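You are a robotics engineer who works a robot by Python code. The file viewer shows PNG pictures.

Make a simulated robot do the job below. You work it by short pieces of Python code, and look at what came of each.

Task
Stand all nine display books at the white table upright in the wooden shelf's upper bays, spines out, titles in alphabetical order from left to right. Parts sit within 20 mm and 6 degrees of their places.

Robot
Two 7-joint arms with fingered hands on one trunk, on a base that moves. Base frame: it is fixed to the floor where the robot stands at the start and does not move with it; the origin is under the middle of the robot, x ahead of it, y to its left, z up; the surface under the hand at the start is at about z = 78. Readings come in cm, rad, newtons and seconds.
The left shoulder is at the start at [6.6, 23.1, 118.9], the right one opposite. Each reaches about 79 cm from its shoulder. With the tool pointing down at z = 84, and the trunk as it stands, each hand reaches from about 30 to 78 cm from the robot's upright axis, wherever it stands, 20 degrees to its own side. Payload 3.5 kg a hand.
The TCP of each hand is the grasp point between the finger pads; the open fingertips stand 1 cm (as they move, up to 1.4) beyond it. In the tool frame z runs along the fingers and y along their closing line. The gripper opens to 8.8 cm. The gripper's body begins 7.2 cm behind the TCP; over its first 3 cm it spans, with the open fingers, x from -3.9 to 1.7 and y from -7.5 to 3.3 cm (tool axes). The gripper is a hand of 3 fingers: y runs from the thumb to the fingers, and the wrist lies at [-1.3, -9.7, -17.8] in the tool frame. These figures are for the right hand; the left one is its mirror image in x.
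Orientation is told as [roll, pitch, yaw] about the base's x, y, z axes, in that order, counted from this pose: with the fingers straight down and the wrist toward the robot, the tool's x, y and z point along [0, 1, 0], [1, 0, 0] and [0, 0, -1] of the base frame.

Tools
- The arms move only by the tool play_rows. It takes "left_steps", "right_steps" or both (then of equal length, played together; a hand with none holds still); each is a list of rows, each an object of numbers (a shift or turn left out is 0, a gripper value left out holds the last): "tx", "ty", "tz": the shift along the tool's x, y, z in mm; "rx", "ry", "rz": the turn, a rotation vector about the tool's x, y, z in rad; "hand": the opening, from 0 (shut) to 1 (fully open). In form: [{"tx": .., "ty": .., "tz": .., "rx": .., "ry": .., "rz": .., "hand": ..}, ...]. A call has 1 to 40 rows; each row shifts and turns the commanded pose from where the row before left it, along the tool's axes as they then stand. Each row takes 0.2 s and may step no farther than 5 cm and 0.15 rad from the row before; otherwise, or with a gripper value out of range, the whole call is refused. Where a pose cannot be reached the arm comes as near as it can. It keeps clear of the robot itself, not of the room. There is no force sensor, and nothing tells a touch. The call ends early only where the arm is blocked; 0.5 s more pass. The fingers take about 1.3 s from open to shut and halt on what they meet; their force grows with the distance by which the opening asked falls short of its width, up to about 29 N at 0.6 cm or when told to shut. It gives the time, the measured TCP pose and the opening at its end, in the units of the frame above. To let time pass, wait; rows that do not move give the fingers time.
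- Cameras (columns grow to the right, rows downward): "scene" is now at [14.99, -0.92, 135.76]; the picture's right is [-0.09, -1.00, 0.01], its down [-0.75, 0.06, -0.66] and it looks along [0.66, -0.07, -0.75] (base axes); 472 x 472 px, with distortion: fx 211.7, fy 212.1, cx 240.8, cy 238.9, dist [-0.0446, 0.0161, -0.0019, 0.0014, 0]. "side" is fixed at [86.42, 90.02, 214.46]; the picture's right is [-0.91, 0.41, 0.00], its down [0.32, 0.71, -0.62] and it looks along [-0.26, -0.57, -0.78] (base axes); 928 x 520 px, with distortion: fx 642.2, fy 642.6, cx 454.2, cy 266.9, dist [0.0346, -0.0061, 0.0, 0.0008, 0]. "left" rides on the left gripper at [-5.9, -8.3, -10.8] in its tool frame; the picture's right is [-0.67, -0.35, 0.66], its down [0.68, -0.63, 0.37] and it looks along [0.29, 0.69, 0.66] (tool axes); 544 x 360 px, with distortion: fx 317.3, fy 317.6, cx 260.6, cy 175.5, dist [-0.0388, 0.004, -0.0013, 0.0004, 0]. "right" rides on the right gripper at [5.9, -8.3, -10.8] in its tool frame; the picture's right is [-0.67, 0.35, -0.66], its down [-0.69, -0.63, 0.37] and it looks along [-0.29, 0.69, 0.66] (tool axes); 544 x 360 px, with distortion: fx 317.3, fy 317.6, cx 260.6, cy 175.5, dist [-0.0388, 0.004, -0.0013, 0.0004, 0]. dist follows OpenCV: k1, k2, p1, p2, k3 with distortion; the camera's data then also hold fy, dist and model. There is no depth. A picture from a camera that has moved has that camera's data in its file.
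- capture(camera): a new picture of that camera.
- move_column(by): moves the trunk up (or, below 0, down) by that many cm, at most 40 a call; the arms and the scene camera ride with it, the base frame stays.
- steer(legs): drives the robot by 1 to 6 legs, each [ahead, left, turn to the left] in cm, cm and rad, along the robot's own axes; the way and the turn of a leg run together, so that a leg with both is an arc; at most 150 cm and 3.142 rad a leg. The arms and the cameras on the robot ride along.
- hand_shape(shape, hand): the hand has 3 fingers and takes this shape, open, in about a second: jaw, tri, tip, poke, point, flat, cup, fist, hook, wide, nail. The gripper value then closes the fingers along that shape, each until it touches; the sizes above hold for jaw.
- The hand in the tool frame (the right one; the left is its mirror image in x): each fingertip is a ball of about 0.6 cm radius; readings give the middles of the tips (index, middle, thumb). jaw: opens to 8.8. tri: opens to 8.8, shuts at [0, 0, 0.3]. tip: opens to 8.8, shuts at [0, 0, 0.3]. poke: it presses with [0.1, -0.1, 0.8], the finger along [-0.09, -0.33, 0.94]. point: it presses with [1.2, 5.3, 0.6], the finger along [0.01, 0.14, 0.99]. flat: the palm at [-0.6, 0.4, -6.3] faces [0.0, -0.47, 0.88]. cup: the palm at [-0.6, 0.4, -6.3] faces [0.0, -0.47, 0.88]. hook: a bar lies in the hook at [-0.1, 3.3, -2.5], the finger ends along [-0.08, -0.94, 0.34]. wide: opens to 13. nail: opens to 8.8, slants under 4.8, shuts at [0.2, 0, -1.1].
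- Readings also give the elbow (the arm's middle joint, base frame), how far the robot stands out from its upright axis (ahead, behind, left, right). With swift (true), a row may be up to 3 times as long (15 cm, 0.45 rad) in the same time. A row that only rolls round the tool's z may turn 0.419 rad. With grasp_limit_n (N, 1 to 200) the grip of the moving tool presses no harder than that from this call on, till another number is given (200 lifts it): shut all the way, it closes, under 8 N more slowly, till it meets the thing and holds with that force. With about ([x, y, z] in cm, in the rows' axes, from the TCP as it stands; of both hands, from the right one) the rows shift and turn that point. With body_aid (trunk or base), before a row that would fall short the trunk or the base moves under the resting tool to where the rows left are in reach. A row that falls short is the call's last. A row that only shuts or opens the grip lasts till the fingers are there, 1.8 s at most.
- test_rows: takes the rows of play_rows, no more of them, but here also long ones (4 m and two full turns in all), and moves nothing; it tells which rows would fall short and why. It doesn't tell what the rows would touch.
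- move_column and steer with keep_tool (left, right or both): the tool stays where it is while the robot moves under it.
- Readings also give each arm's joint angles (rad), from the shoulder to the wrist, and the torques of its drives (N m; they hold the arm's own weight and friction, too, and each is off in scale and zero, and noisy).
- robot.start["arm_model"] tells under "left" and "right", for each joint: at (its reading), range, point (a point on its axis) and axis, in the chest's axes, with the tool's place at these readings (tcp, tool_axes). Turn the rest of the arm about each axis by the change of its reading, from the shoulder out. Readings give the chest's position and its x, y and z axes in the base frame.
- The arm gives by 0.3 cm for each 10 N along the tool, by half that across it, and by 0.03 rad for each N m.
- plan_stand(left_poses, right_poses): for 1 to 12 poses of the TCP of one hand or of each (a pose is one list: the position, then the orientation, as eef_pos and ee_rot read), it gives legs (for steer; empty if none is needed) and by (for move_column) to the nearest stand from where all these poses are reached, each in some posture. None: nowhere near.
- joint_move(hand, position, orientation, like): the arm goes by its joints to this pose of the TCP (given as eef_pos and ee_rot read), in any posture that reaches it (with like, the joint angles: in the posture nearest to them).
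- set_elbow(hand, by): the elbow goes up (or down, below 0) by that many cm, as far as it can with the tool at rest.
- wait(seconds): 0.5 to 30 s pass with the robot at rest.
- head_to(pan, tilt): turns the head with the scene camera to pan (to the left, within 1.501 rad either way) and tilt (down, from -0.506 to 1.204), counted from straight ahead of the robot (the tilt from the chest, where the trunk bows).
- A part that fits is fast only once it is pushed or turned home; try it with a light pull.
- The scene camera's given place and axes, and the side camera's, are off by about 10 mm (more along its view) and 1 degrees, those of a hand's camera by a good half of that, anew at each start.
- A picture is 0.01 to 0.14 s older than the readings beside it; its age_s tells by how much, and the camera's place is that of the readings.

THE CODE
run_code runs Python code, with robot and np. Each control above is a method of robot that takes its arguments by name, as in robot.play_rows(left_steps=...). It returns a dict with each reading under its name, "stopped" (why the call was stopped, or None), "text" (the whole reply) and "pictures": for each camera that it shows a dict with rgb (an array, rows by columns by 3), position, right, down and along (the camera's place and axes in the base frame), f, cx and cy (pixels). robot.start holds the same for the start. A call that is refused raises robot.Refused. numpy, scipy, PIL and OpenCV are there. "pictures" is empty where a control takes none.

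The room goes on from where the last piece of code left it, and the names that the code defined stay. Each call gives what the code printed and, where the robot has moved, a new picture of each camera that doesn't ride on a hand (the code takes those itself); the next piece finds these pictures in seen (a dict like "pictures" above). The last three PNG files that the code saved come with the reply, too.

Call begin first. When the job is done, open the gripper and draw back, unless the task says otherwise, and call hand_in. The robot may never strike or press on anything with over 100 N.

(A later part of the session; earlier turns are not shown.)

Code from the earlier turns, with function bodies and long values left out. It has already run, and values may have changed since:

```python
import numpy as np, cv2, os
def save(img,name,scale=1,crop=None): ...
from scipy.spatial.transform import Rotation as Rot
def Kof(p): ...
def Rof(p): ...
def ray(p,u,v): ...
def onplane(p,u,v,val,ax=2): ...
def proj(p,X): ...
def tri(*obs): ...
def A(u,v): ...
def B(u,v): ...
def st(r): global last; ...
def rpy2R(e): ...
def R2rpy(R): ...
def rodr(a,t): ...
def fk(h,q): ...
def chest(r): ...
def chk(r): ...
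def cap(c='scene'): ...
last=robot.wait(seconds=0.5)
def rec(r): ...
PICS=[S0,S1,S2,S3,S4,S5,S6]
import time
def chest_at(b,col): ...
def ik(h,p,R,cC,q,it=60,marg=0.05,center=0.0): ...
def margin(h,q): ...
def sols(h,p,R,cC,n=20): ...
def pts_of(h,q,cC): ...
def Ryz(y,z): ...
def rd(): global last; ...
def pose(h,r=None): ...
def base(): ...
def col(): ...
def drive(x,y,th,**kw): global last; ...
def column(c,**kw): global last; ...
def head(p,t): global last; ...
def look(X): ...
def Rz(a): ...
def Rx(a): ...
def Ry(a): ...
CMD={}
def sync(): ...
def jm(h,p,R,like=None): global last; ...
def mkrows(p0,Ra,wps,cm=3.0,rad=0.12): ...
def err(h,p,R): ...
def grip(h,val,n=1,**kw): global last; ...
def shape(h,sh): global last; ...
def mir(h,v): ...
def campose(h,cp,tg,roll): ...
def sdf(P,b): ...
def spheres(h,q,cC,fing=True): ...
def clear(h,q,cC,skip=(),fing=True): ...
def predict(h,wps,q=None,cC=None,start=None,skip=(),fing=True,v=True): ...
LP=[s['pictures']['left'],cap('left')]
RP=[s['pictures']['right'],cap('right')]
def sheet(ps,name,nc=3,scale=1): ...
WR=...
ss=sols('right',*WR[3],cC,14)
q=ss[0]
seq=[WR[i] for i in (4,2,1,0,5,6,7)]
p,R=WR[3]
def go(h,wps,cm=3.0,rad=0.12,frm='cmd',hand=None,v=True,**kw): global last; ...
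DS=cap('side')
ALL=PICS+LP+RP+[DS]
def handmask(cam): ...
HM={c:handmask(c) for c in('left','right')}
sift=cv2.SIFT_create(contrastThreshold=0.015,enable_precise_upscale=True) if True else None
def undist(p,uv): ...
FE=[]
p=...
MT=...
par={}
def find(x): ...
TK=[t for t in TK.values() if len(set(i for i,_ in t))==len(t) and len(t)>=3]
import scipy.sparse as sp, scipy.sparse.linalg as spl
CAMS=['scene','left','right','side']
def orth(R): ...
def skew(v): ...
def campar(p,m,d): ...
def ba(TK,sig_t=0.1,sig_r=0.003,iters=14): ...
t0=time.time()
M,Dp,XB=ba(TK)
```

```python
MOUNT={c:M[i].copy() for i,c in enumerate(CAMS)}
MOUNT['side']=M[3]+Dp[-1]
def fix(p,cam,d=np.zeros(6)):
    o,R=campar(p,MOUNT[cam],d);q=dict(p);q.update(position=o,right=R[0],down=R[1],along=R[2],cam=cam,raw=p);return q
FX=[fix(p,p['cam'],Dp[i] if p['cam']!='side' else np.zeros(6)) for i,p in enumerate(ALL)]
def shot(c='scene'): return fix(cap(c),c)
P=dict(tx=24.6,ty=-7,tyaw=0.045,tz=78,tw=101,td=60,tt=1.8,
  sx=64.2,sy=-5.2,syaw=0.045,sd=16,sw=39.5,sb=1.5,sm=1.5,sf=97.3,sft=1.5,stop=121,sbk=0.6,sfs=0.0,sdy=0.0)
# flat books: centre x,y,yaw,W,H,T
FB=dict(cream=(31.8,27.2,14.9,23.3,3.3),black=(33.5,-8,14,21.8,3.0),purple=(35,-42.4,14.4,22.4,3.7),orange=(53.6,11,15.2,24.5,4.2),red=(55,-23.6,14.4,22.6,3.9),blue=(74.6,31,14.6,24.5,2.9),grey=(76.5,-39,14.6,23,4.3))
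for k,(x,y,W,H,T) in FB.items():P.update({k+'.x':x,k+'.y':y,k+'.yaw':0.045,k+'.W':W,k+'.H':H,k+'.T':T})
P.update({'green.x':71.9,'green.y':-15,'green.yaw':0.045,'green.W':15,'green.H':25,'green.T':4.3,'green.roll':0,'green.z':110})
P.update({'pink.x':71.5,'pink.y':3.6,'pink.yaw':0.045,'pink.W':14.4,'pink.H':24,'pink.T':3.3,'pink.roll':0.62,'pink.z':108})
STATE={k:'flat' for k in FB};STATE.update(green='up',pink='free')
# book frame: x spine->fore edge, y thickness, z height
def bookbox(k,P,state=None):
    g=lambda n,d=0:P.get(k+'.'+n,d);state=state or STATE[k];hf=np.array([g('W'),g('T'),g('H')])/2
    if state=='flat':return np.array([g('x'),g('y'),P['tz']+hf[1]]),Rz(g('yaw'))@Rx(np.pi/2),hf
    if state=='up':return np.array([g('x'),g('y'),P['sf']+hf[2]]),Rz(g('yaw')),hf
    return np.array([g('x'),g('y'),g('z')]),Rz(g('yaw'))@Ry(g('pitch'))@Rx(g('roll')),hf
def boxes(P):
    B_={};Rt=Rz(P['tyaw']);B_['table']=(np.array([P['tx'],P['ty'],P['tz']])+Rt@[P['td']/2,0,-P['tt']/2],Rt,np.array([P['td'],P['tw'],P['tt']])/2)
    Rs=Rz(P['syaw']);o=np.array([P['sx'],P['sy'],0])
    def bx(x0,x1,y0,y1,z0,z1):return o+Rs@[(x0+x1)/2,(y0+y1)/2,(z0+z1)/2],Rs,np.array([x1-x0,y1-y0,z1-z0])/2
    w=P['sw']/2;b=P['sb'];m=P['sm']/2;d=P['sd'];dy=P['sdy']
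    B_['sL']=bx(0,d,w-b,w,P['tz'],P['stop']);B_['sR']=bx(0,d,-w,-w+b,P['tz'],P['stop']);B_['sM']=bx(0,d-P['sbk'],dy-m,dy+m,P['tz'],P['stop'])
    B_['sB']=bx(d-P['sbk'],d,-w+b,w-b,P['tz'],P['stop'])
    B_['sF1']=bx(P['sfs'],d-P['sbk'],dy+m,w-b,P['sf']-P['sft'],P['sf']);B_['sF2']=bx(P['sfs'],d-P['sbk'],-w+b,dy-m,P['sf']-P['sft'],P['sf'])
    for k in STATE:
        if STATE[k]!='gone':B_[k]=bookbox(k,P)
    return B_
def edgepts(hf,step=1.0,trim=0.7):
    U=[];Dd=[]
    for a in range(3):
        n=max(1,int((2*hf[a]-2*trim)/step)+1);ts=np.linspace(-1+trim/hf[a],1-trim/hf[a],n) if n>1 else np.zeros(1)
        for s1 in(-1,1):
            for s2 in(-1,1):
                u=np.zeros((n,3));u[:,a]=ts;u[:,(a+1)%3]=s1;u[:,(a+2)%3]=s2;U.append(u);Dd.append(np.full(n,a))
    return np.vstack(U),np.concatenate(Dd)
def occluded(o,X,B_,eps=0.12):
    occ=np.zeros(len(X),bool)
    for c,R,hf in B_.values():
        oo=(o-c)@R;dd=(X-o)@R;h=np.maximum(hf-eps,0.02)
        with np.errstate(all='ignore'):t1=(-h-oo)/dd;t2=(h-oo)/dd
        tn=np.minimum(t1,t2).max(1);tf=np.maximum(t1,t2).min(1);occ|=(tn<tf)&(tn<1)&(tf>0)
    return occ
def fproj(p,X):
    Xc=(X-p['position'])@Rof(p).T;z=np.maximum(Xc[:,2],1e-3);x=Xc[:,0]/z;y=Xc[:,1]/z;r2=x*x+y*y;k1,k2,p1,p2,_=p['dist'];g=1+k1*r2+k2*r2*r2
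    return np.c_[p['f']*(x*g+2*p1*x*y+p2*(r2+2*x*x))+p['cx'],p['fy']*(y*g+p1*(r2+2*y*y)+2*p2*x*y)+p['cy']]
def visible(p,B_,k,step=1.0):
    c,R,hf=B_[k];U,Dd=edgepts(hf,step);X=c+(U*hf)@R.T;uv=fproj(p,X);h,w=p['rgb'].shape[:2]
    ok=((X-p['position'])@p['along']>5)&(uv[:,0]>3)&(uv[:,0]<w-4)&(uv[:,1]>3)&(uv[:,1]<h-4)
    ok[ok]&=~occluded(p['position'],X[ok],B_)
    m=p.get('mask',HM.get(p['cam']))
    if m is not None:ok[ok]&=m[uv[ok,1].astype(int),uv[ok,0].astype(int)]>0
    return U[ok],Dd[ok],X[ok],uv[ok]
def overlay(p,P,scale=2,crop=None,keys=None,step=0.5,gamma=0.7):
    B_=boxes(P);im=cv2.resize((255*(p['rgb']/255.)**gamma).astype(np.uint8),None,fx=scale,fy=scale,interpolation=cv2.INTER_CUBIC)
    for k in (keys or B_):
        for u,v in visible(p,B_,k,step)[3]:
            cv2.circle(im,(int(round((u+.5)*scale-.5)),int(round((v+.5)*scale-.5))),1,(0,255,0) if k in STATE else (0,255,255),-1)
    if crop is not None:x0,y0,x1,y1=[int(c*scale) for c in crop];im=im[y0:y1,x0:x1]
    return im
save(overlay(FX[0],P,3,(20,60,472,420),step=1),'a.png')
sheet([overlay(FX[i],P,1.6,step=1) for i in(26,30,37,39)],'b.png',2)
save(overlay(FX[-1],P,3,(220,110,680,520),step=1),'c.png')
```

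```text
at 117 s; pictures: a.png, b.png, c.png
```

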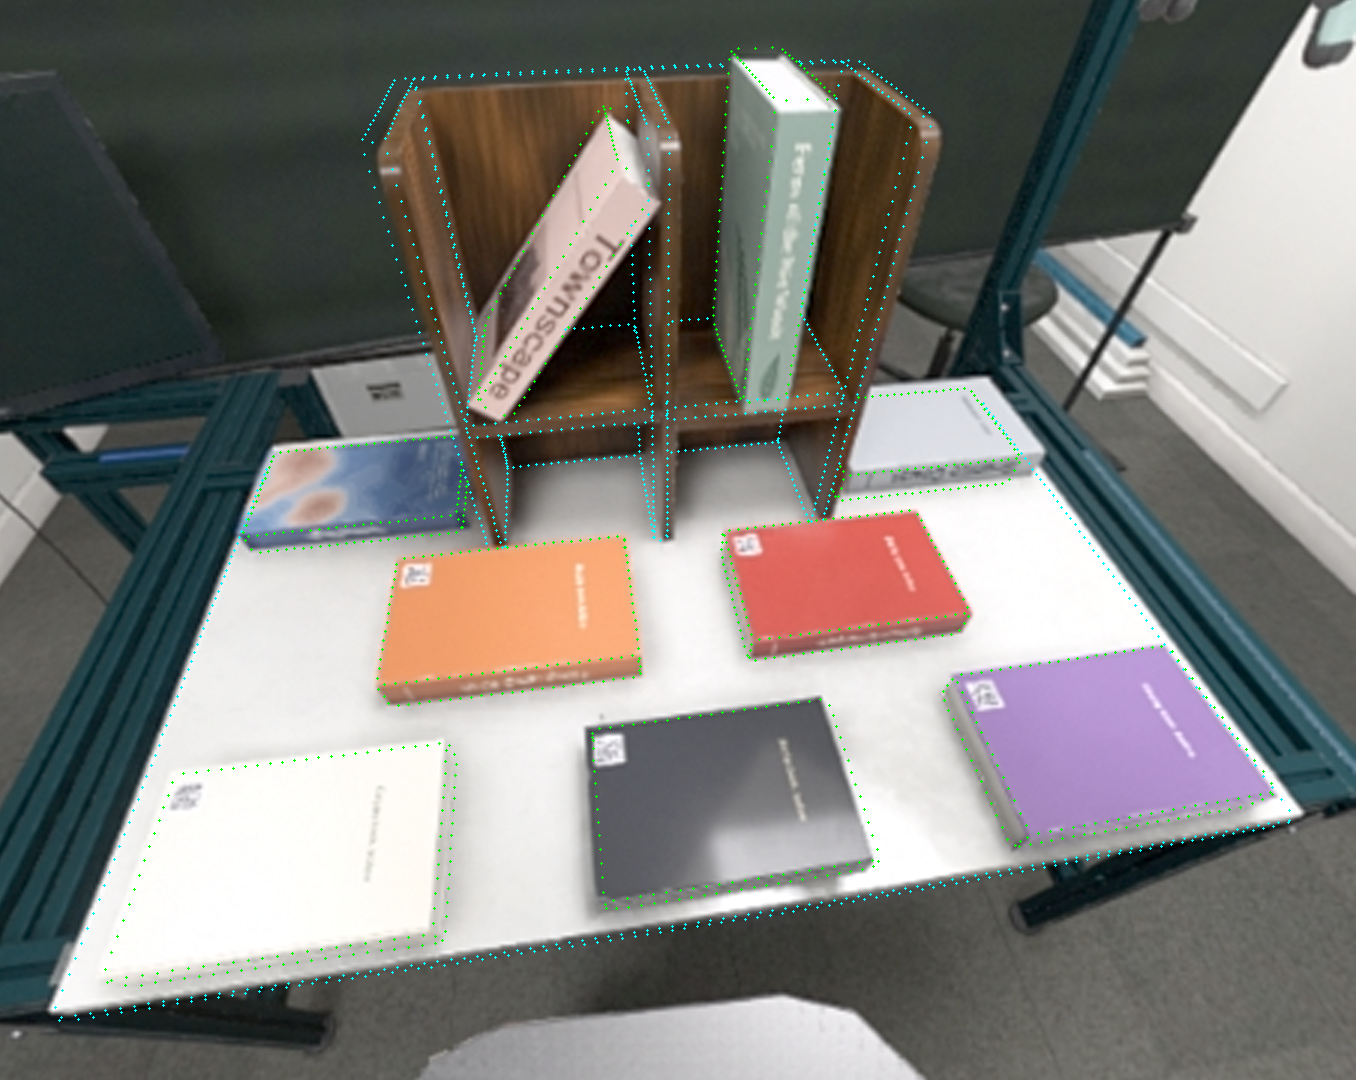

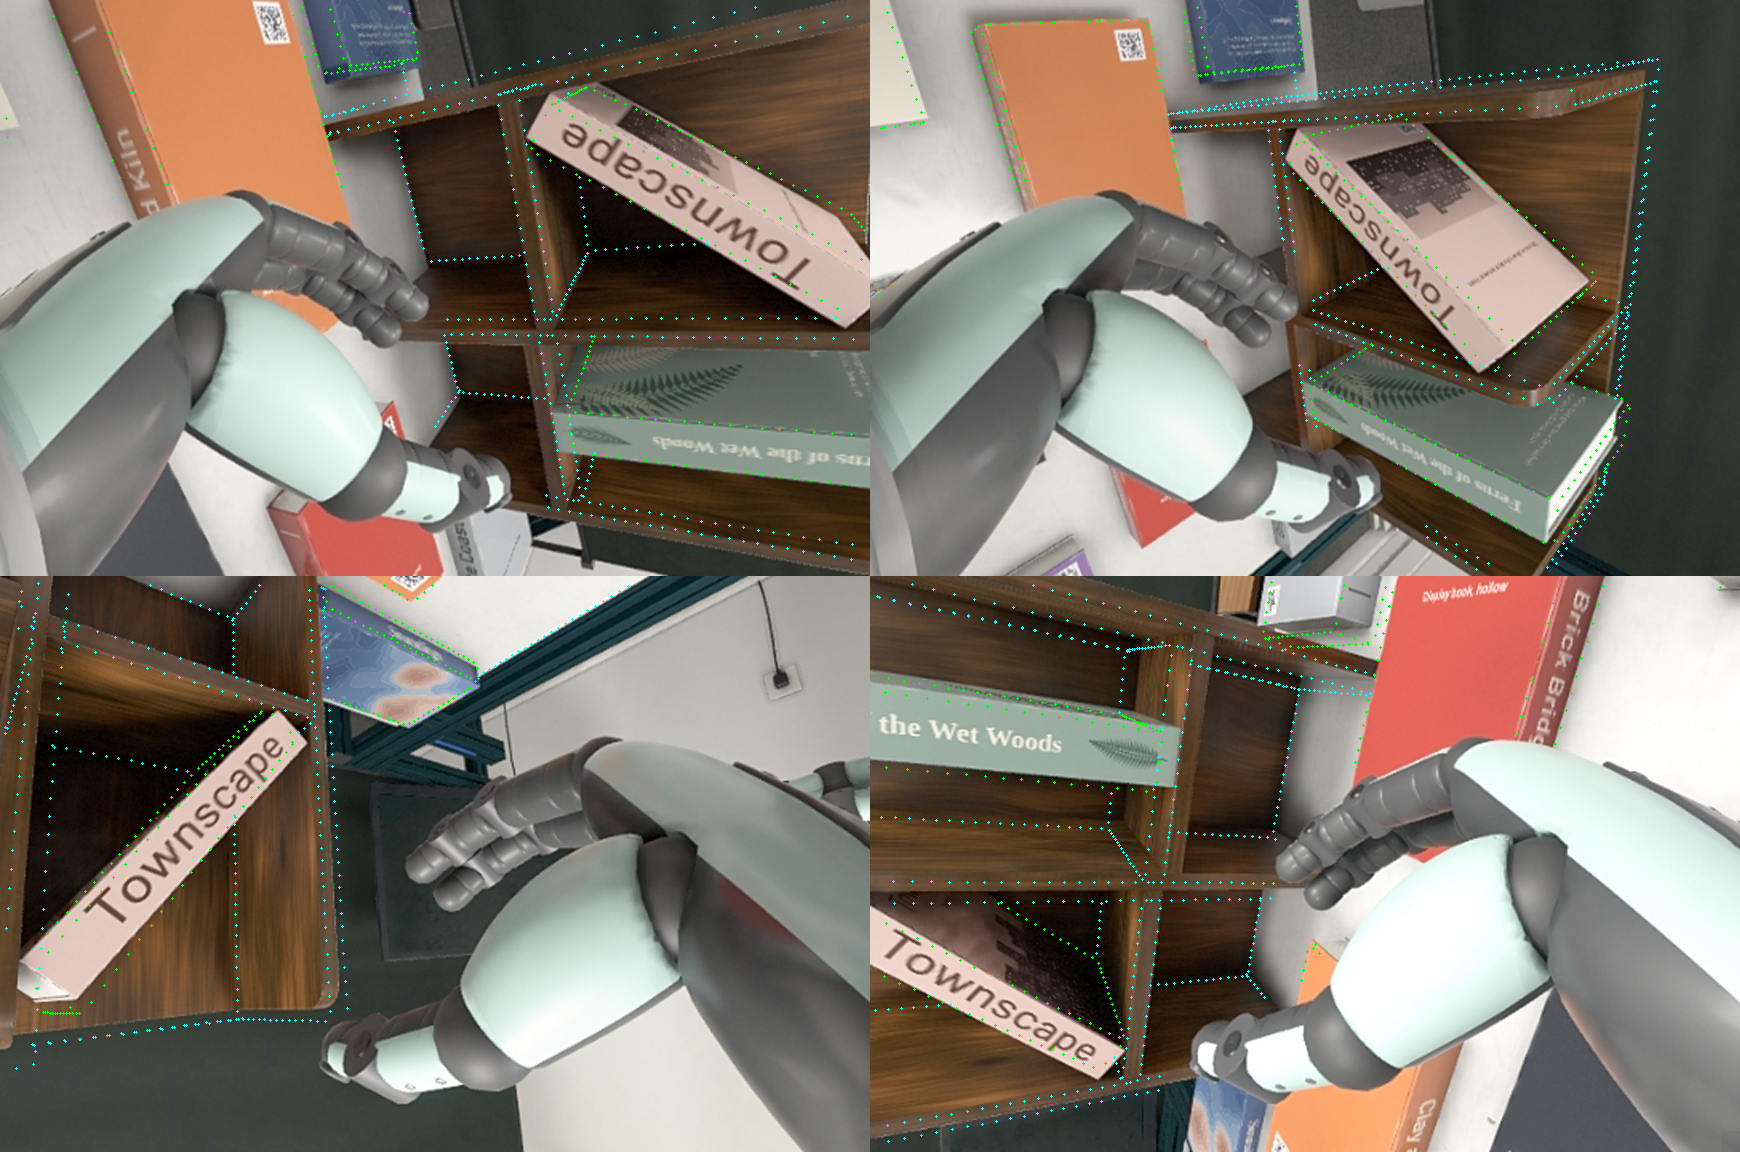

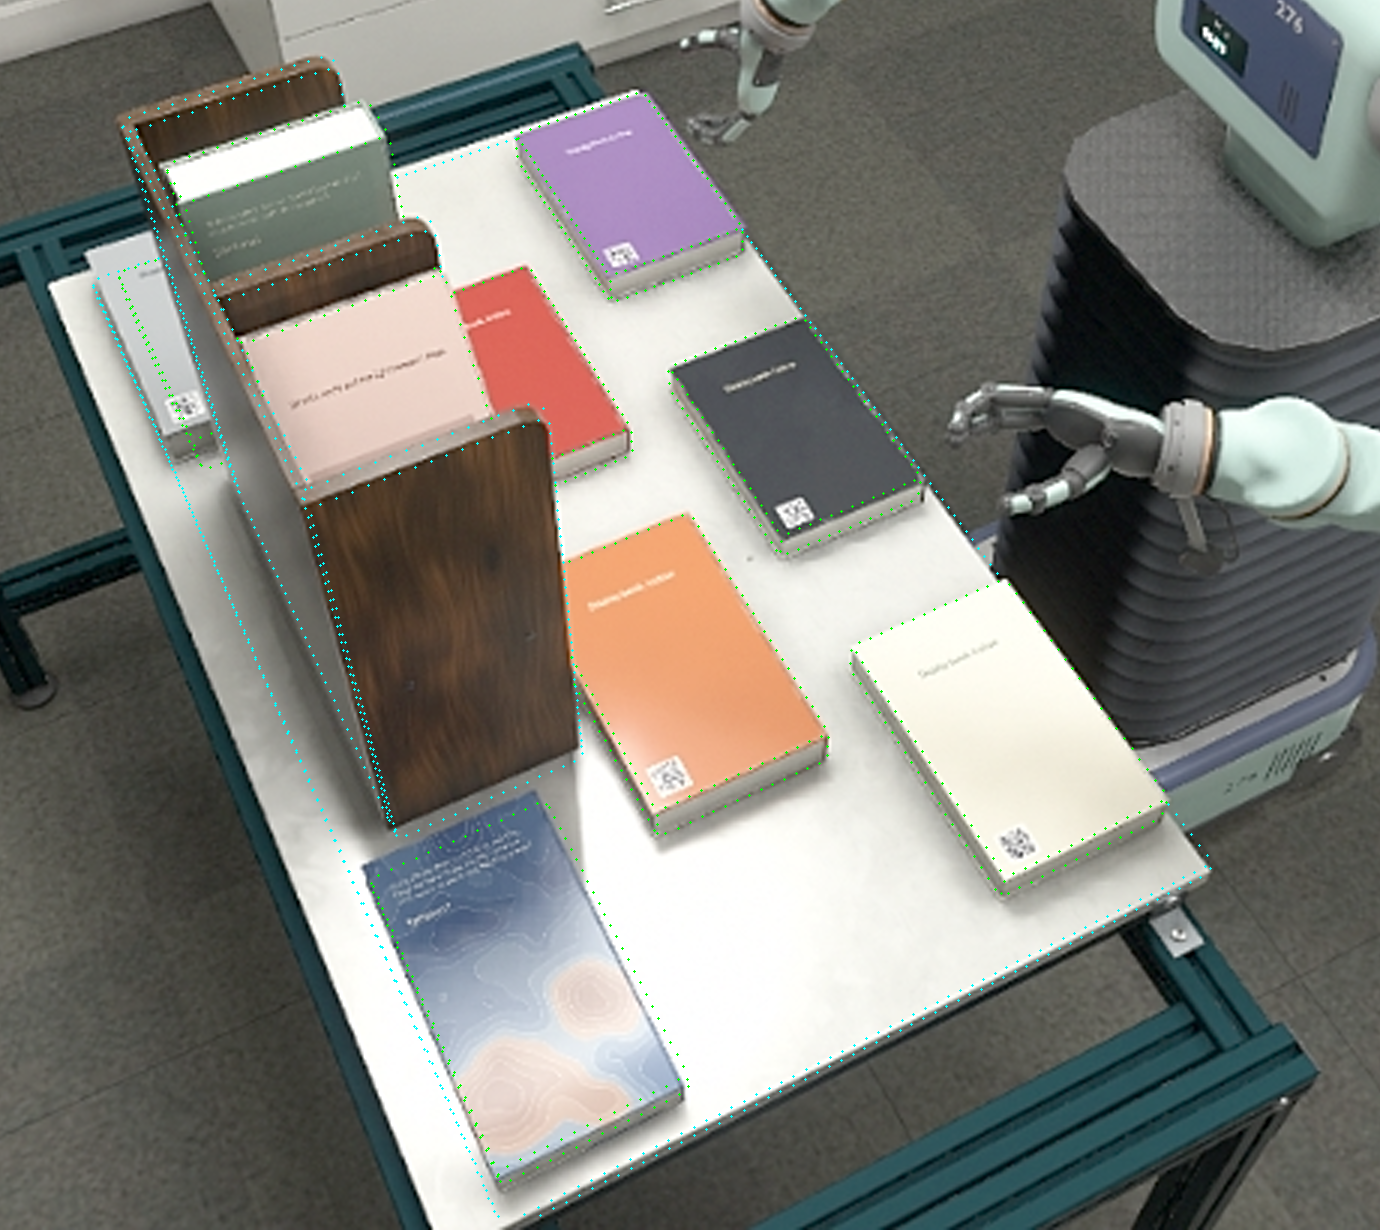

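```python
from scipy.ndimage import gaussian_filter1d
def fimg(p):
    if 'fi' not in p:p['fi']=cv2.GaussianBlur((255*(p['rgb']/255.)**0.75).astype(np.float32),(0,0),0.5)
    return p['fi']
def findedges(p,B_,k,rng_px,step=1.0,thr=2.0):
    U,Dd,X,uv=visible(p,B_,k,step)
    if len(U)==0:return None
    c,R,hf=B_[k];t=fproj(p,X+0.05*R.T[Dd])-uv;ln=np.linalg.norm(t,axis=1);t/=ln[:,None]+1e-9;n=np.c_[-t[:,1],t[:,0]]
    pxcm=p['f']/np.linalg.norm(X-p['position'],axis=1)
    ss=np.arange(-rng_px-2,rng_px+2.01,0.5);prof=0
    for a in(-2,-1,0,1,2):
        Q=(uv+a*t)[:,None,:]+ss[None,:,None]*n[:,None,:]
        prof=prof+cv2.remap(fimg(p),Q[...,0].astype(np.float32),Q[...,1].astype(np.float32),cv2.INTER_LINEAR,borderMode=cv2.BORDER_REPLICATE)/5
    g=np.linalg.norm(gaussian_filter1d(prof,1.0,axis=1,order=1),axis=2)*2
    pk=np.zeros_like(g,bool);pk[:,1:-1]=(g[:,1:-1]>g[:,:-2])&(g[:,1:-1]>=g[:,2:]);pk&=np.abs(ss)<=rng_px
    sc=np.where(pk,g**0.7*np.exp(-0.5*(ss/(0.7*rng_px))**2),0);i=np.clip(sc.argmax(1),1,len(ss)-2);r_=np.arange(len(i))
    gm,g0,gp=g[r_,i-1],g[r_,i],g[r_,i+1];off=ss[i]+0.5*np.clip(0.5*(gm-gp)/(gm-2*g0+gp-1e-9),-1,1)
    ok=(sc[r_,i]>0)&(g0>thr)&(ln/0.05>0.25*pxcm)
    w=np.minimum(g0/10,1)**0.5
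    return U[ok],n[ok],(uv+off[:,None]*n)[ok],w[ok]
def fit(P,pics,names,keys=None,ranges=(4,3,2,2,1.5),step=1.0,v=True,prior=None):
    P=dict(P);P0=dict(P)
    for nme in names:P.setdefault(nme,0.);P0.setdefault(nme,0.)
    ang=lambda n:any(a in n for a in('yaw','roll','pitch'))
    for rp in ranges:
        B_=boxes(P);obs=[]
        for p in pics:
            for k in(keys or B_):
                e=findedges(p,B_,k,rp*(1.5 if p['cam'] in('left','right') else 1),step)
                if e is not None and len(e[0]):obs.append((p,k)+e)
        def res1(B_,o):
            p,k,U,n,tg,w=o;c,R,hf=B_[k];return ((fproj(p,c+(U*hf)@R.T)-tg)*n).sum(1)
        r0=[res1(B_,o) for o in obs];idx=np.r_[0,np.cumsum([len(x) for x in r0])];J=np.zeros((idx[-1],len(names)))
        for j,nme in enumerate(names):
            Q=dict(P);h=1e-3 if ang(nme) else 0.02;Q[nme]+=h;B2=boxes(Q)
            ch={k for k in B_ if any(np.abs(a-b).max()>0 for a,b in zip(B_[k],B2[k]))}
            for m,o in enumerate(obs):
                if o[1] in ch:J[idx[m]:idx[m+1],j]=(res1(B2,o)-r0[m])/h
        r=np.concatenate(r0);w0=np.concatenate([o[5] for o in obs]);dx=np.zeros(len(names))
        pw=np.array([1/(prior or {}).get(n,0.1 if ang(n) else 2.) for n in names])**2;x0=np.array([P[n]-P0[n] for n in names])
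        for c in(rp,rp/2,max(0.5,rp/3),max(0.5,rp/4),max(0.5,rp/4)):
            w=w0**2/(1+((r+J@dx)/c)**2);H=J.T@(J*w[:,None])+np.diag(pw);dx=-np.linalg.solve(H,J.T@(w*r)+pw*x0)
        for j,nme in enumerate(names):P[nme]+=dx[j]
    sd=np.sqrt(np.diag(np.linalg.inv(H)))
    if v:print('n',len(r),'med',round(np.median(np.abs(r+J@dx)),2),' '.join(f"{n}={np.degrees(P[n]) if ang(n) else P[n]:.2f}"+(f"(±{np.degrees(e) if ang(n) else e:.2f})" if v==2 else '') for n,e in zip(names,sd)))
    return P
P.update({'td':65,'sy':-5.7,'sf':96.6,'stop':120.6,'grey.x':78,'grey.y':-41.3,'grey.H':24.5,'grey.W':15.3,'green.H':25.4,'pink.T':3.0,'pink.H':23.5,'pink.z':107.3,'blue.x':75,'sx':64.4})
t0=time.time()
P=fit(P,FX,list(P.keys()),ranges=(4,3,2.5,2,1.5,1.5),step=1.5);print(time.time()-t0)
sheet([overlay(FX[i],P,1.6,step=1) for i in(26,30,37,39)],'b.png',2)
save(overlay(FX[0],P,3,(20,60,472,420),step=1),'a.png')
```

```text
n 38258 med 0.23 tx=24.94 ty=-7.32 tyaw=2.48 tz=77.97 tw=102.65 td=63.82 tt=1.85 sx=64.10 sy=-6.11 syaw=2.55 sd=16.40 sw=39.98 sb=1.38 sm=1.43 sf=95.75 sft=0.00 stop=120.18 sbk=0.69 sfs=0.08 sdy=-0.01 cream.x=32.00 cream.y=27.52 cream.yaw=2.58 cream.W=15.09 cream.H=23.46 cream.T=3.52 black.x=33.54 black.y=-7.43 black.yaw=2.46 black.W=14.45 black.H=21.95 black.T=3.02 purple.x=35.04 purple.y=-42.36 purple.yaw=2.46 purple.W=14.94 purple.H=22.62 purple.T=3.42 orange.x=53.82 orange.y=10.96 orange.yaw=2.42 orange.W=15.52 orange.H=24.92 orange.T=3.88 red.x=55.28 red.y=-23.98 red.yaw=2.52 red.W=14.75 red.H=22.98 red.T=3.27 blue.x=75.01 blue.y=30.97 blue.yaw=2.34 blue.W=14.49 blue.H=26.32 blue.T=2.99 grey.x=78.37 grey.y=-41.74 grey.yaw=2.52 grey.W=16.44 grey.H=25.76 grey.T=4.05 green.x=72.26 green.y=-15.40 green.yaw=2.64 green.W=15.11 green.H=25.86 green.T=4.44 green.roll=0.00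 green.z=110.00 pink.x=71.46 pink.y=3.85 pink.yaw=2.49 pink.W=14.74 pink.H=24.01 pink.T=3.44 pink.roll=39.11 pink.z=107.60
24.69781732559204
at 117 s; pictures: b.png, a.png
```

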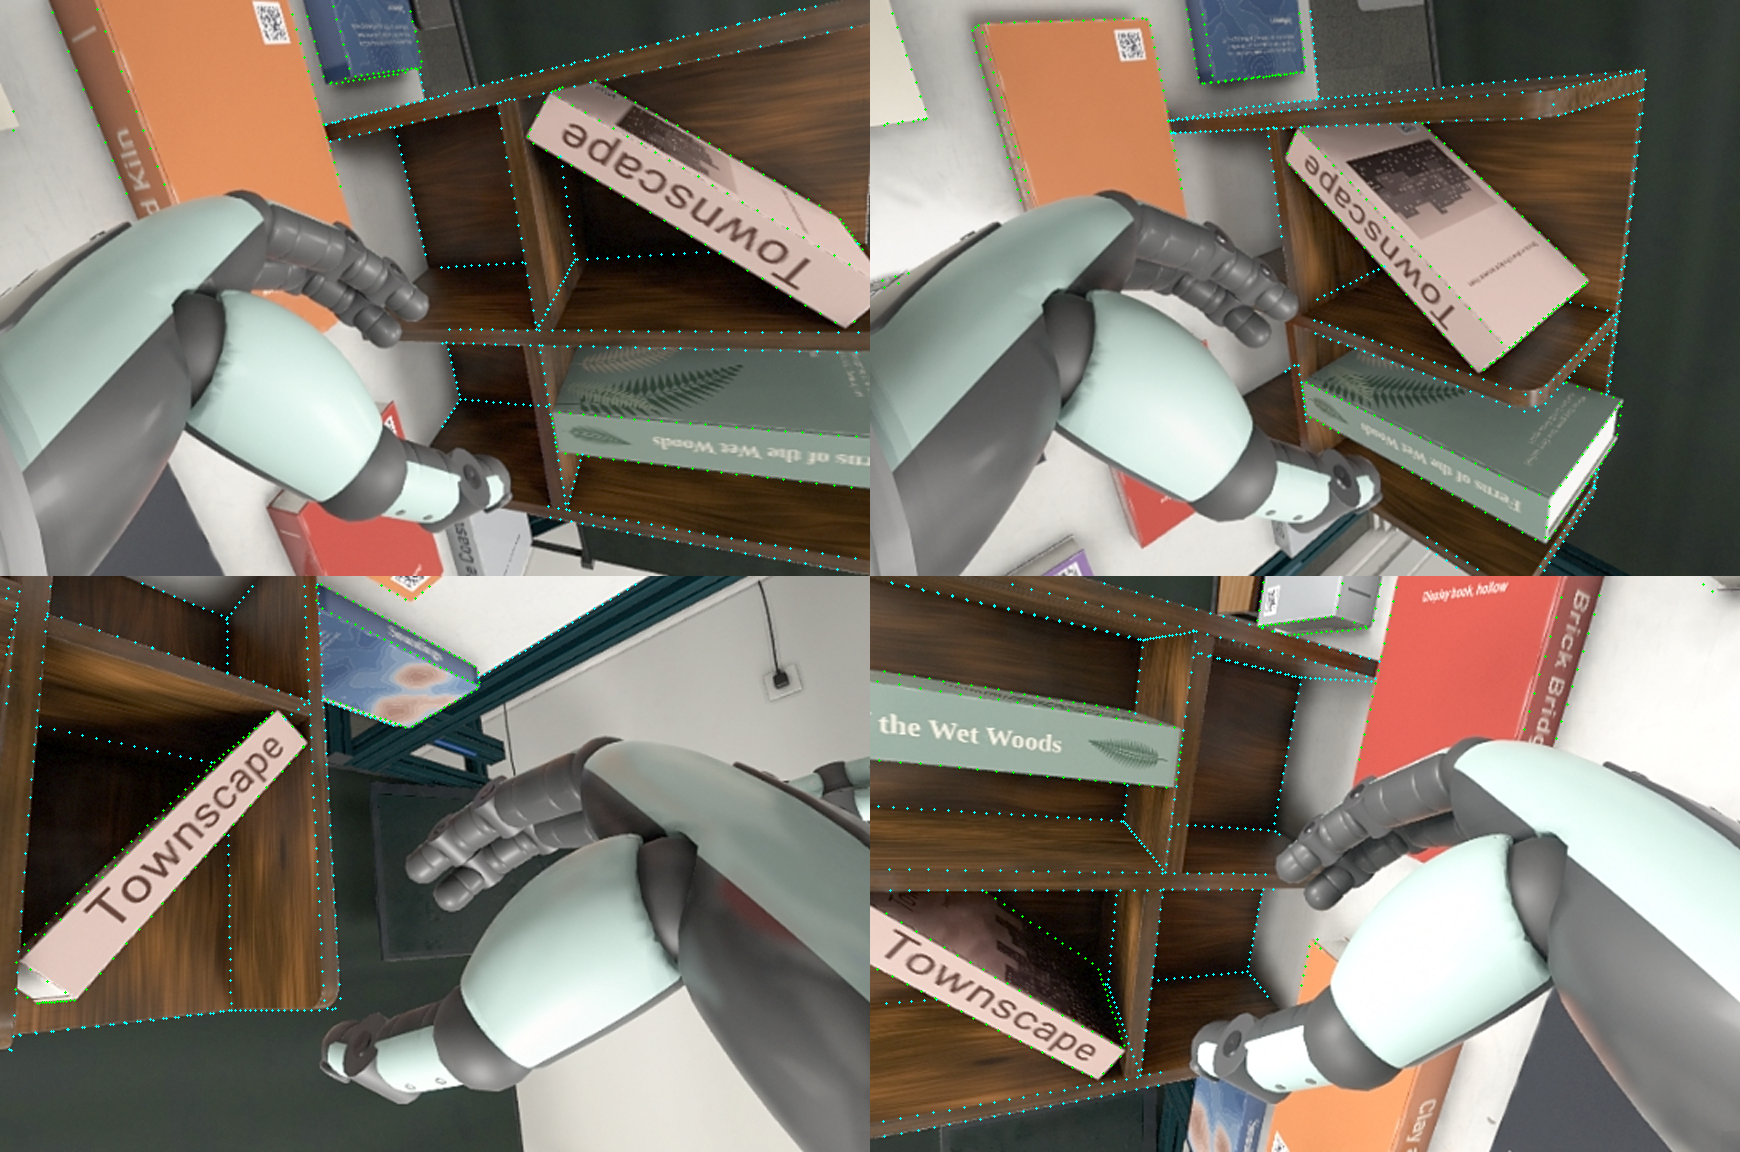

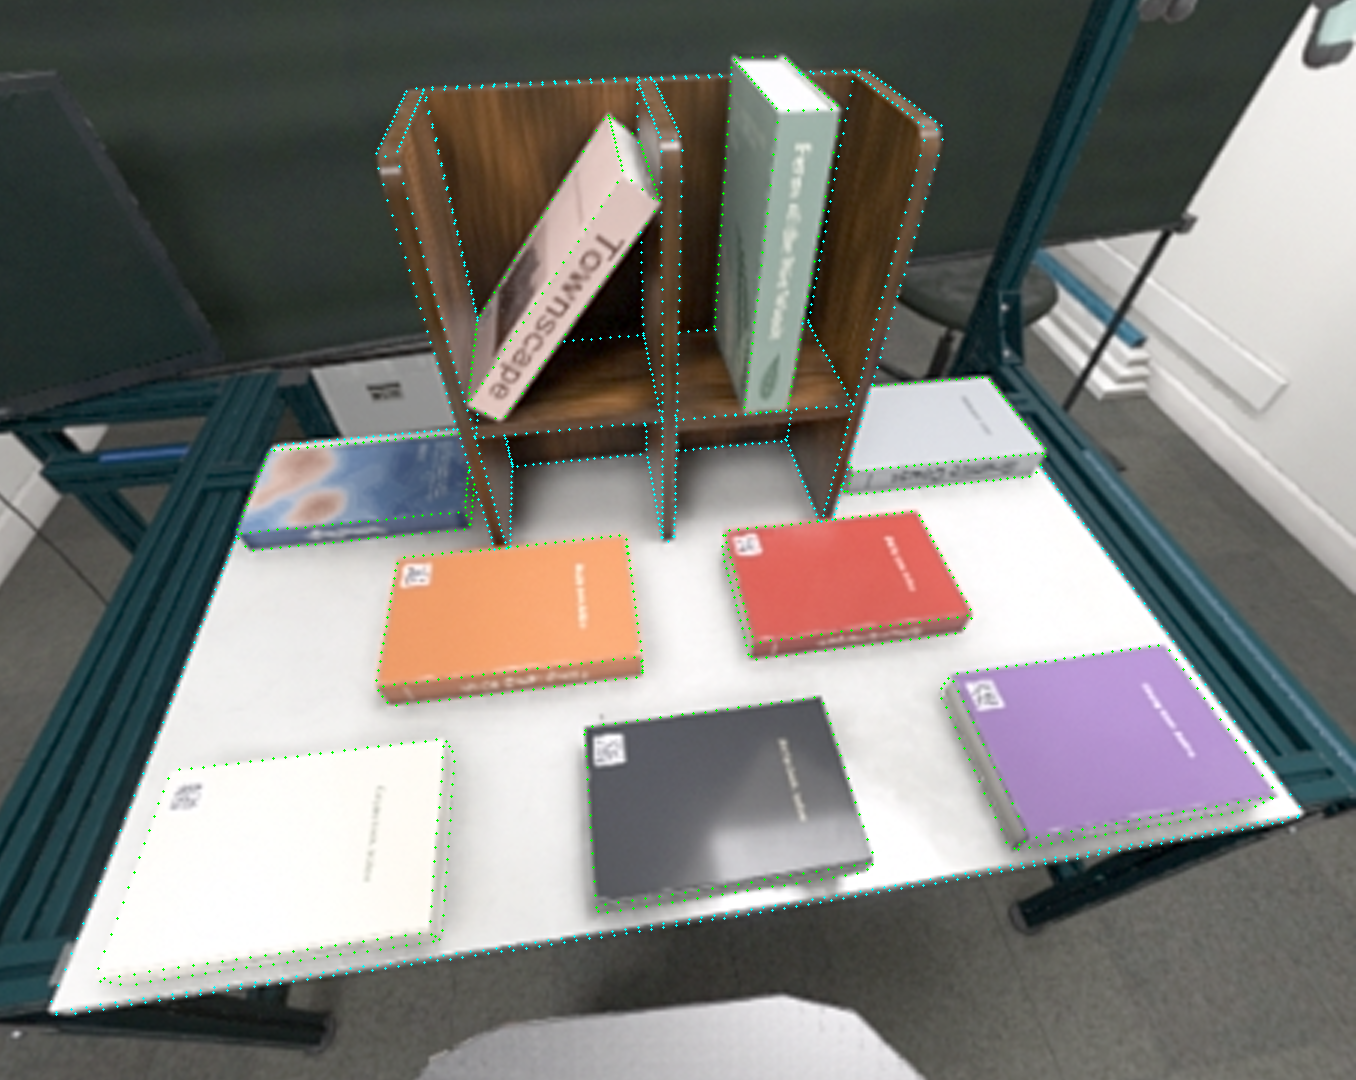

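```python
P.update({'sf':97.18,'sft':1.4,'green.H':24.45})
P=fit(P,FX,[k for k in P if k[0]=='s' or k.startswith('green') and k not in('green.roll','green.z') or k.startswith('pink')],keys=['sL','sR','sM','sB','sF1','sF2','green','pink'],ranges=(2,1.5,1.2),step=1.0)
P_init=dict(P)
YAW=np.radians(2.5);RS=Rz(YAW)
def S2W(u,v,z): return np.array([P['sx'],P['sy'],0])+RS@np.array([u,v,z],float)
def W2S(X): return (np.array(X,float)-np.array([P['sx'],P['sy'],0]))@RS
G1=np.array([[0,0,1],[0,-1,0],[1,0,0.]]).T;G2=np.array([[0,0,-1],[0,1,0],[1,0,0.]]).T
RUP=RS@G1;RUP2=RS@G2;RFLAT=RS@Rx(np.pi/2)@G1
for k in STATE:c,R,hf=bookbox(k,P);print(k,W2S(c),2*hf)
print('table edge',W2S([P['tx'],P['ty'],P['tz']]))
def graspof(k,depth=3.0,G=G1,dz=0):
    c,R,hf=bookbox(k,P);return c+R@np.array([-hf[0]+depth,0,dz]),R@G
gp,gR=graspof('pink');hp,hR=graspof('green',G=G2)
cC=chest_at([-6,-9,YAW],22)
q,e=ik('left',S2W(-22,12,111),RUP,cC,[1.27,0.86,-1.21,1.71,-0.25,-0.54,0.35],center=0.1);print(q,e);qL=q
predict('left',[(gp-RS@[10,0,0],gR),(gp,gR),(gp+[0,0,3],RUP),(gp+RS@[-18,0,3],RUP)],q=q,cC=cC,start=(S2W(-22,12,111),RUP),fing=False)
q,e=ik('right',S2W(-22,-14,111),RUP2,cC,[1.27,0.86,-1.21,1.71,-0.25,-0.54,0.35],center=0.1);print(q,e);qR=q
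_=predict('right',[(hp-RS@[10,0,0],hR),(hp,hR),(hp+RS@[-18,0,1],hR),(S2W(-14,8,110),hR),(S2W(2,8,110),hR)],q=q,cC=cC,start=(S2W(-22,-14,111),RUP2),fing=False)
```

```text
n 26245 med 0.25 sx=64.09 sy=-6.11 syaw=2.54 sd=16.42 sw=39.98 sb=1.39 sm=1.43 sf=97.14 sft=1.40 stop=120.17 sbk=0.72 sfs=0.11 sdy=-0.01 green.x=72.27 green.y=-15.40 green.yaw=2.64 green.W=15.11 green.H=24.48 green.T=4.45 pink.x=71.47 pink.y=3.86 pink.yaw=2.52 pink.W=14.75 pink.H=24.01 pink.T=3.44 pink.roll=39.10 pink.z=107.60
cream [-30.59  34.99  79.73] [15.09  3.52 23.46]
black [-30.57   0.01  79.48] [14.45  3.02 21.95]
purple [-30.6  -34.95  79.68] [14.94  3.42 22.62]
orange [-9.52 17.5  79.91] [15.52  3.88 24.92]
red [ -9.58 -17.48  79.61] [14.75  3.27 22.98]
blue [12.52 36.57 79.47] [14.49  2.99 26.32]
grey [ 12.71 -36.22  80.  ] [16.44  4.05 25.76]
green [  7.77  -9.65 109.38] [15.11  4.45 24.48]
pink [  7.81   9.63 107.6 ] [14.75  3.44 24.01]
table edge [-39.17   0.49  77.97]
[ 0.7   0.55  0.    1.71 -1.61  1.12  0.41] 15.566308835059937
  -> [ 57.1    3.23 107.6 ] e 13.55 marg 0.08 q6 0.58 (6.8, 'upper', 'books') [ 1.26  0.93 -0.91  1.89 -2.78  0.99  1.62]
  -> [ 67.09   3.66 107.6 ] e 0.01 marg 0.17 q6 0.73 (1.3, 'palm', 'shelf') [ 1.39  0.77 -0.96  1.39 -2.47  0.73  1.37]
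  -> [ 67.09   3.66 110.6 ] e 0.0 marg 0.42 q6 0.39 (1.3, 'palm', 'shelf') [ 1.15  0.65 -0.6   1.39 -2.36  0.39  1.65]
  -> [ 49.11   2.88 110.6 ] e 1.38 marg 0.06 q6 0.51 (4.9, 'palm', 'shelf') [ 0.66  0.55 -0.26  2.2  -2.8   0.93  1.61]
[ 0.67  0.67 -0.    1.71 -1.48  1.1   0.39] 15.157482490774479
  -> [ 57.73 -16.05 109.38] e 12.62 marg 0.06 q6 0.9 (4.6, 'upper', 'books') [ 0.76  0.36 -0.15  1.88 -2.71  0.9   1.3 ]
  -> [ 67.72 -15.61 109.38] e 0.01 marg 0.24 q6 0.68 (1.6, 'palm', 'shelf') [ 1.    0.36 -0.17  1.39 -2.38  0.68  1.07]
  -> [ 49.73 -16.4  110.38] e 1.91 marg 0.13 q6 0.76 (4.7, 'upper', 'books') [ 0.59  0.34 -0.09  2.2  -2.73  1.11  1.26]
  -> [ 49.75   1.28 110.  ] e 6.11 marg 0.13 q6 0.71 (3.6, 'upper', 'books') [ 0.84  0.27 -0.48  1.87 -2.73  0.72  1.5 ]
  -> [ 65.74   1.97 110.  ] e 5.2 marg 0.13 q6 0.5 (2.5, 'palm', 'shelf') [ 1.18  0.09 -0.36  1.16 -2.73  0.5   1.44]
at 117 s; pictures: none, as the robot has not moved
```

```python
Q0=np.array([1.3,0.9,-1.3,1.7,0.0,-0.8,0.0])
RU0=Ryz([0,-1,0],[1,0,0])
for cl in(18,25,32):
  for y in(-8,0,8,16,26):
    cC=chest_at([0,0,0],cl);q,e=ik('left',[66,y,109],RU0,cC,Q0);out=[]
    for xs in([62,58,54],[66,70,74,78,82]):
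        qq=q
        for x in xs:
            qq,e=ik('left',[x,y,109],RU0,cC,qq);
            if x in(54,66,74,78,82):out.append(f"{x}:e{e:.1f} m{margin('left',qq):.2f} q6{qq[5]:.2f}")
    print(cl,y,' | '.join(out),q)
```

```text
18 -8 54:e0.0 m0.43 q6-1.31 | 66:e0.0 m0.89 q6-0.81 | 74:e0.0 m0.88 q6-0.47 | 78:e0.0 m0.78 q6-0.25 | 82:e0.1 m0.16 q60.20 [ 1.58  0.58 -1.14  1.62  0.23 -0.81  0.06]
18 0 54:e0.0 m0.26 q6-1.18 | 66:e0.0 m0.73 q6-0.72 | 74:e0.0 m1.11 q6-0.41 | 78:e0.0 m1.02 q6-0.23 | 82:e0.0 m0.73 q60.01 [ 1.52  0.83 -1.14  1.78  0.21 -0.72  0.08]
18 8 54:e0.0 m0.15 q6-0.93 | 66:e0.0 m0.64 q6-0.55 | 74:e0.0 m1.04 q6-0.27 | 78:e0.0 m1.19 q6-0.12 | 82:e0.0 m0.88 q60.08 [ 1.45  1.06 -1.12  1.87  0.15 -0.55  0.1 ]
18 16 54:e0.0 m0.14 q6-0.61 | 66:e0.0 m0.63 q6-0.32 | 74:e0.0 m1.02 q6-0.09 | 78:e0.0 m1.21 q60.05 | 82:e0.0 m0.90 q60.24 [ 1.36  1.27 -1.08  1.89  0.03 -0.32  0.15]
18 26 54:e0.0 m0.27 q6-0.16 | 66:e0.0 m0.72 q60.01 | 74:e0.0 m1.11 q60.21 | 78:e0.0 m1.11 q60.34 | 82:e0.0 m0.76 q60.53 [ 1.12  1.43 -0.85  1.8  -0.2   0.01  0.2 ]
25 -8 54:e0.0 m0.58 q6-1.10 | 66:e0.0 m0.87 q6-0.65 | 74:e0.0 m0.70 q6-0.26 | 78:e0.0 m0.34 q60.14 | 82:e3.7 m0.34 q60.11 [ 1.36  0.46 -1.17  1.44 -0.08 -0.65  0.15]
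25 0 54:e0.0 m0.41 q6-1.00 | 66:e0.0 m0.91 q6-0.57 | 74:e0.0 m0.93 q6-0.23 | 78:e0.0 m0.77 q60.01 | 82:e1.5 m0.39 q60.23 [ 1.29  0.69 -1.15  1.6  -0.1  -0.57  0.16]
25 8 54:e0.0 m0.31 q6-0.80 | 66:e0.0 m0.82 q6-0.42 | 74:e0.0 m1.11 q6-0.12 | 78:e0.0 m0.91 q60.08 | 82:e0.0 m0.33 q60.45 [ 1.2   0.9  -1.1   1.69 -0.19 -0.42  0.2 ]
25 16 54:e0.0 m0.30 q6-0.53 | 66:e0.0 m0.80 q6-0.22 | 74:e0.0 m1.23 q60.06 | 78:e0.0 m0.93 q60.25 | 82:e0.0 m0.41 q60.56 [ 1.08  1.06 -0.99  1.71 -0.32 -0.22  0.23]
25 26 54:e0.0 m0.40 q6-0.10 | 66:e0.0 m0.89 q60.12 | 74:e0.0 m1.13 q60.36 | 78:e0.0 m0.81 q60.54 | 82:e0.6 m0.21 q60.83 [ 0.85  1.16 -0.71  1.62 -0.52  0.12  0.22]
32 -8 54:e0.0 m0.75 q6-0.92 | 66:e0.0 m0.73 q6-0.48 | 74:e0.0 m0.28 q60.22 | 78:e3.5 m0.44 q60.09 | 82:e7.1 m0.44 q60.09 [ 1.17  0.33 -1.14  1.22 -0.45 -0.48  0.28]
32 0 54:e0.0 m0.58 q6-0.83 | 66:e0.0 m0.95 q6-0.42 | 74:e0.0 m0.65 q60.06 | 78:e0.6 m0.23 q60.42 | 82:e4.2 m0.23 q60.32 [ 1.09  0.55 -1.1   1.4  -0.46 -0.42  0.27]
32 8 54:e0.0 m0.49 q6-0.66 | 66:e0.0 m1.02 q6-0.27 | 74:e0.0 m0.84 q60.14 | 78:e0.0 m0.48 q60.44 | 82:e3.5 m0.48 q60.39 [ 0.98  0.73 -1.01  1.5  -0.56 -0.27  0.29]
32 16 54:e0.0 m0.47 q6-0.41 | 66:e0.0 m1.00 q6-0.05 | 74:e0.0 m0.96 q60.31 | 78:e0.0 m0.53 q60.56 | 82:e3.4 m0.53 q60.48 [ 0.83  0.84 -0.83  1.51 -0.71 -0.05  0.29]
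32 26 54:e0.0 m0.57 q60.04 | 66:e0.0 m1.09 q60.31 | 74:e0.0 m0.85 q60.59 | 78:e0.1 m0.16 q60.93 | 82:e4.1 m0.50 q60.61 [ 0.66  0.88 -0.51  1.42 -0.85  0.31  0.16]
at 117 s; pictures: none, as the robot has not moved
```

```python
def stand(u,v,tol=1.2,**kw):
    for i in range(2):
        X=S2W(u,v,0);drive(X[0],X[1],YAW,**kw)
        if np.linalg.norm(base()[:2]-X[:2])<tol+0.5:break
    sync();print('stand',W2S([*base()[:2],0])[:2],round(base()[2],3))
def jm(h,p,R,like=None):
    global last
    kw={} if like is None else dict(like=[float(x) for x in like])
    last=robot.joint_move(hand=h,position=[float(x) for x in p],orientation=[float(x) for x in R2rpy(R)],**kw)
    if last['stopped']:print('JM STOP',last['stopped']);CMD[h]=pose(h);raise RuntimeError('jm')
    CMD[h]=(np.array(p,float),R);e=err(h,p,R);print('jm',h,'err',e[0],np.degrees(e[1]),'q',np.array(last[h+'_joint angles']),'el',last[h+'_elbow'])
def rel(x,y,z):
    b=base();return np.array([b[0],b[1],0])+Rz(b[2])@np.array([x,y,z],float)
QH=np.array([1.7,1.0,-1.6,2.0,0.2,-1.0,0.3])
sync()
# park right hand, high elbow
p=rel(54,-26,112);R=Rz(-0.35)@RUP2;q,e=ik('right',p,R,chest(last),QH);print(q,e);jm('right',p,R,q)
p=rel(54,8,112);q,e=ik('left',p,RUP,chest(last),QH);print(q,e);jm('left',p,RUP,q)
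column(22);stand(-73,7)
gp,gR=graspof('pink',3.0)
wp=[(gp-RS@[11,0,0],gR),(gp,gR)]
predict('left',wp,fing=False)
grip('left',0.75)
go('left',wp[0]);look(gp);
a=shot();b=shot('left');save(overlay(a,P,3,(100,100,400,380),step=1),'a.png');save(overlay(b,P,2,step=1),'b.png')
```

```text
[ 1.34  1.58 -1.47  2.33 -0.18 -0.96  0.75] 9.653709545622535e-05
jm right err [ 0.01 -0.04 -0.04] [0.08 0.26 0.03] q [ 1.35  1.61 -1.43  2.36 -0.13 -0.95  0.72] el [4.35, -55.78, 122.94]
[ 1.49  1.18 -1.45  2.26 -0.08 -0.91  0.59] 0.00015698040063848146
jm left err [ 0.08  0.03 -0.03] [-0.01  0.16 -0.16] q [ 1.44  1.19 -1.38  2.28 -0.04 -0.9   0.52] el [10.83, 40.44, 119.27]
stand [-72.86   6.78] 0.044
  -> [ 56.11   3.18 107.6 ] e 0.0 marg 0.32 q6 0.86 (12.3, 'palm', 'shelf') [ 1.63  0.83 -1.36  1.74  0.75 -0.86 -0.64]
  -> [ 67.09   3.66 107.6 ] e 0.01 marg 0.95 q6 0.42 (1.3, 'palm', 'shelf') [ 1.75  0.62 -1.54  1.12  1.01 -0.42 -1.07]
left gap 6.76 [-0.46  3.8   0.38  0.93  3.88  0.27  0.   -3.95  0.29] None
left at [ 56.24   2.89 107.51] err [ 0.13 -0.29 -0.09] [-0.02 -0.14 -0.18] gap 6.78 q [ 1.61  0.83 -1.34  1.74  0.75 -0.87 -0.65] col 22.1
at 129 s; pictures: scene, side, a.png, b.png
```

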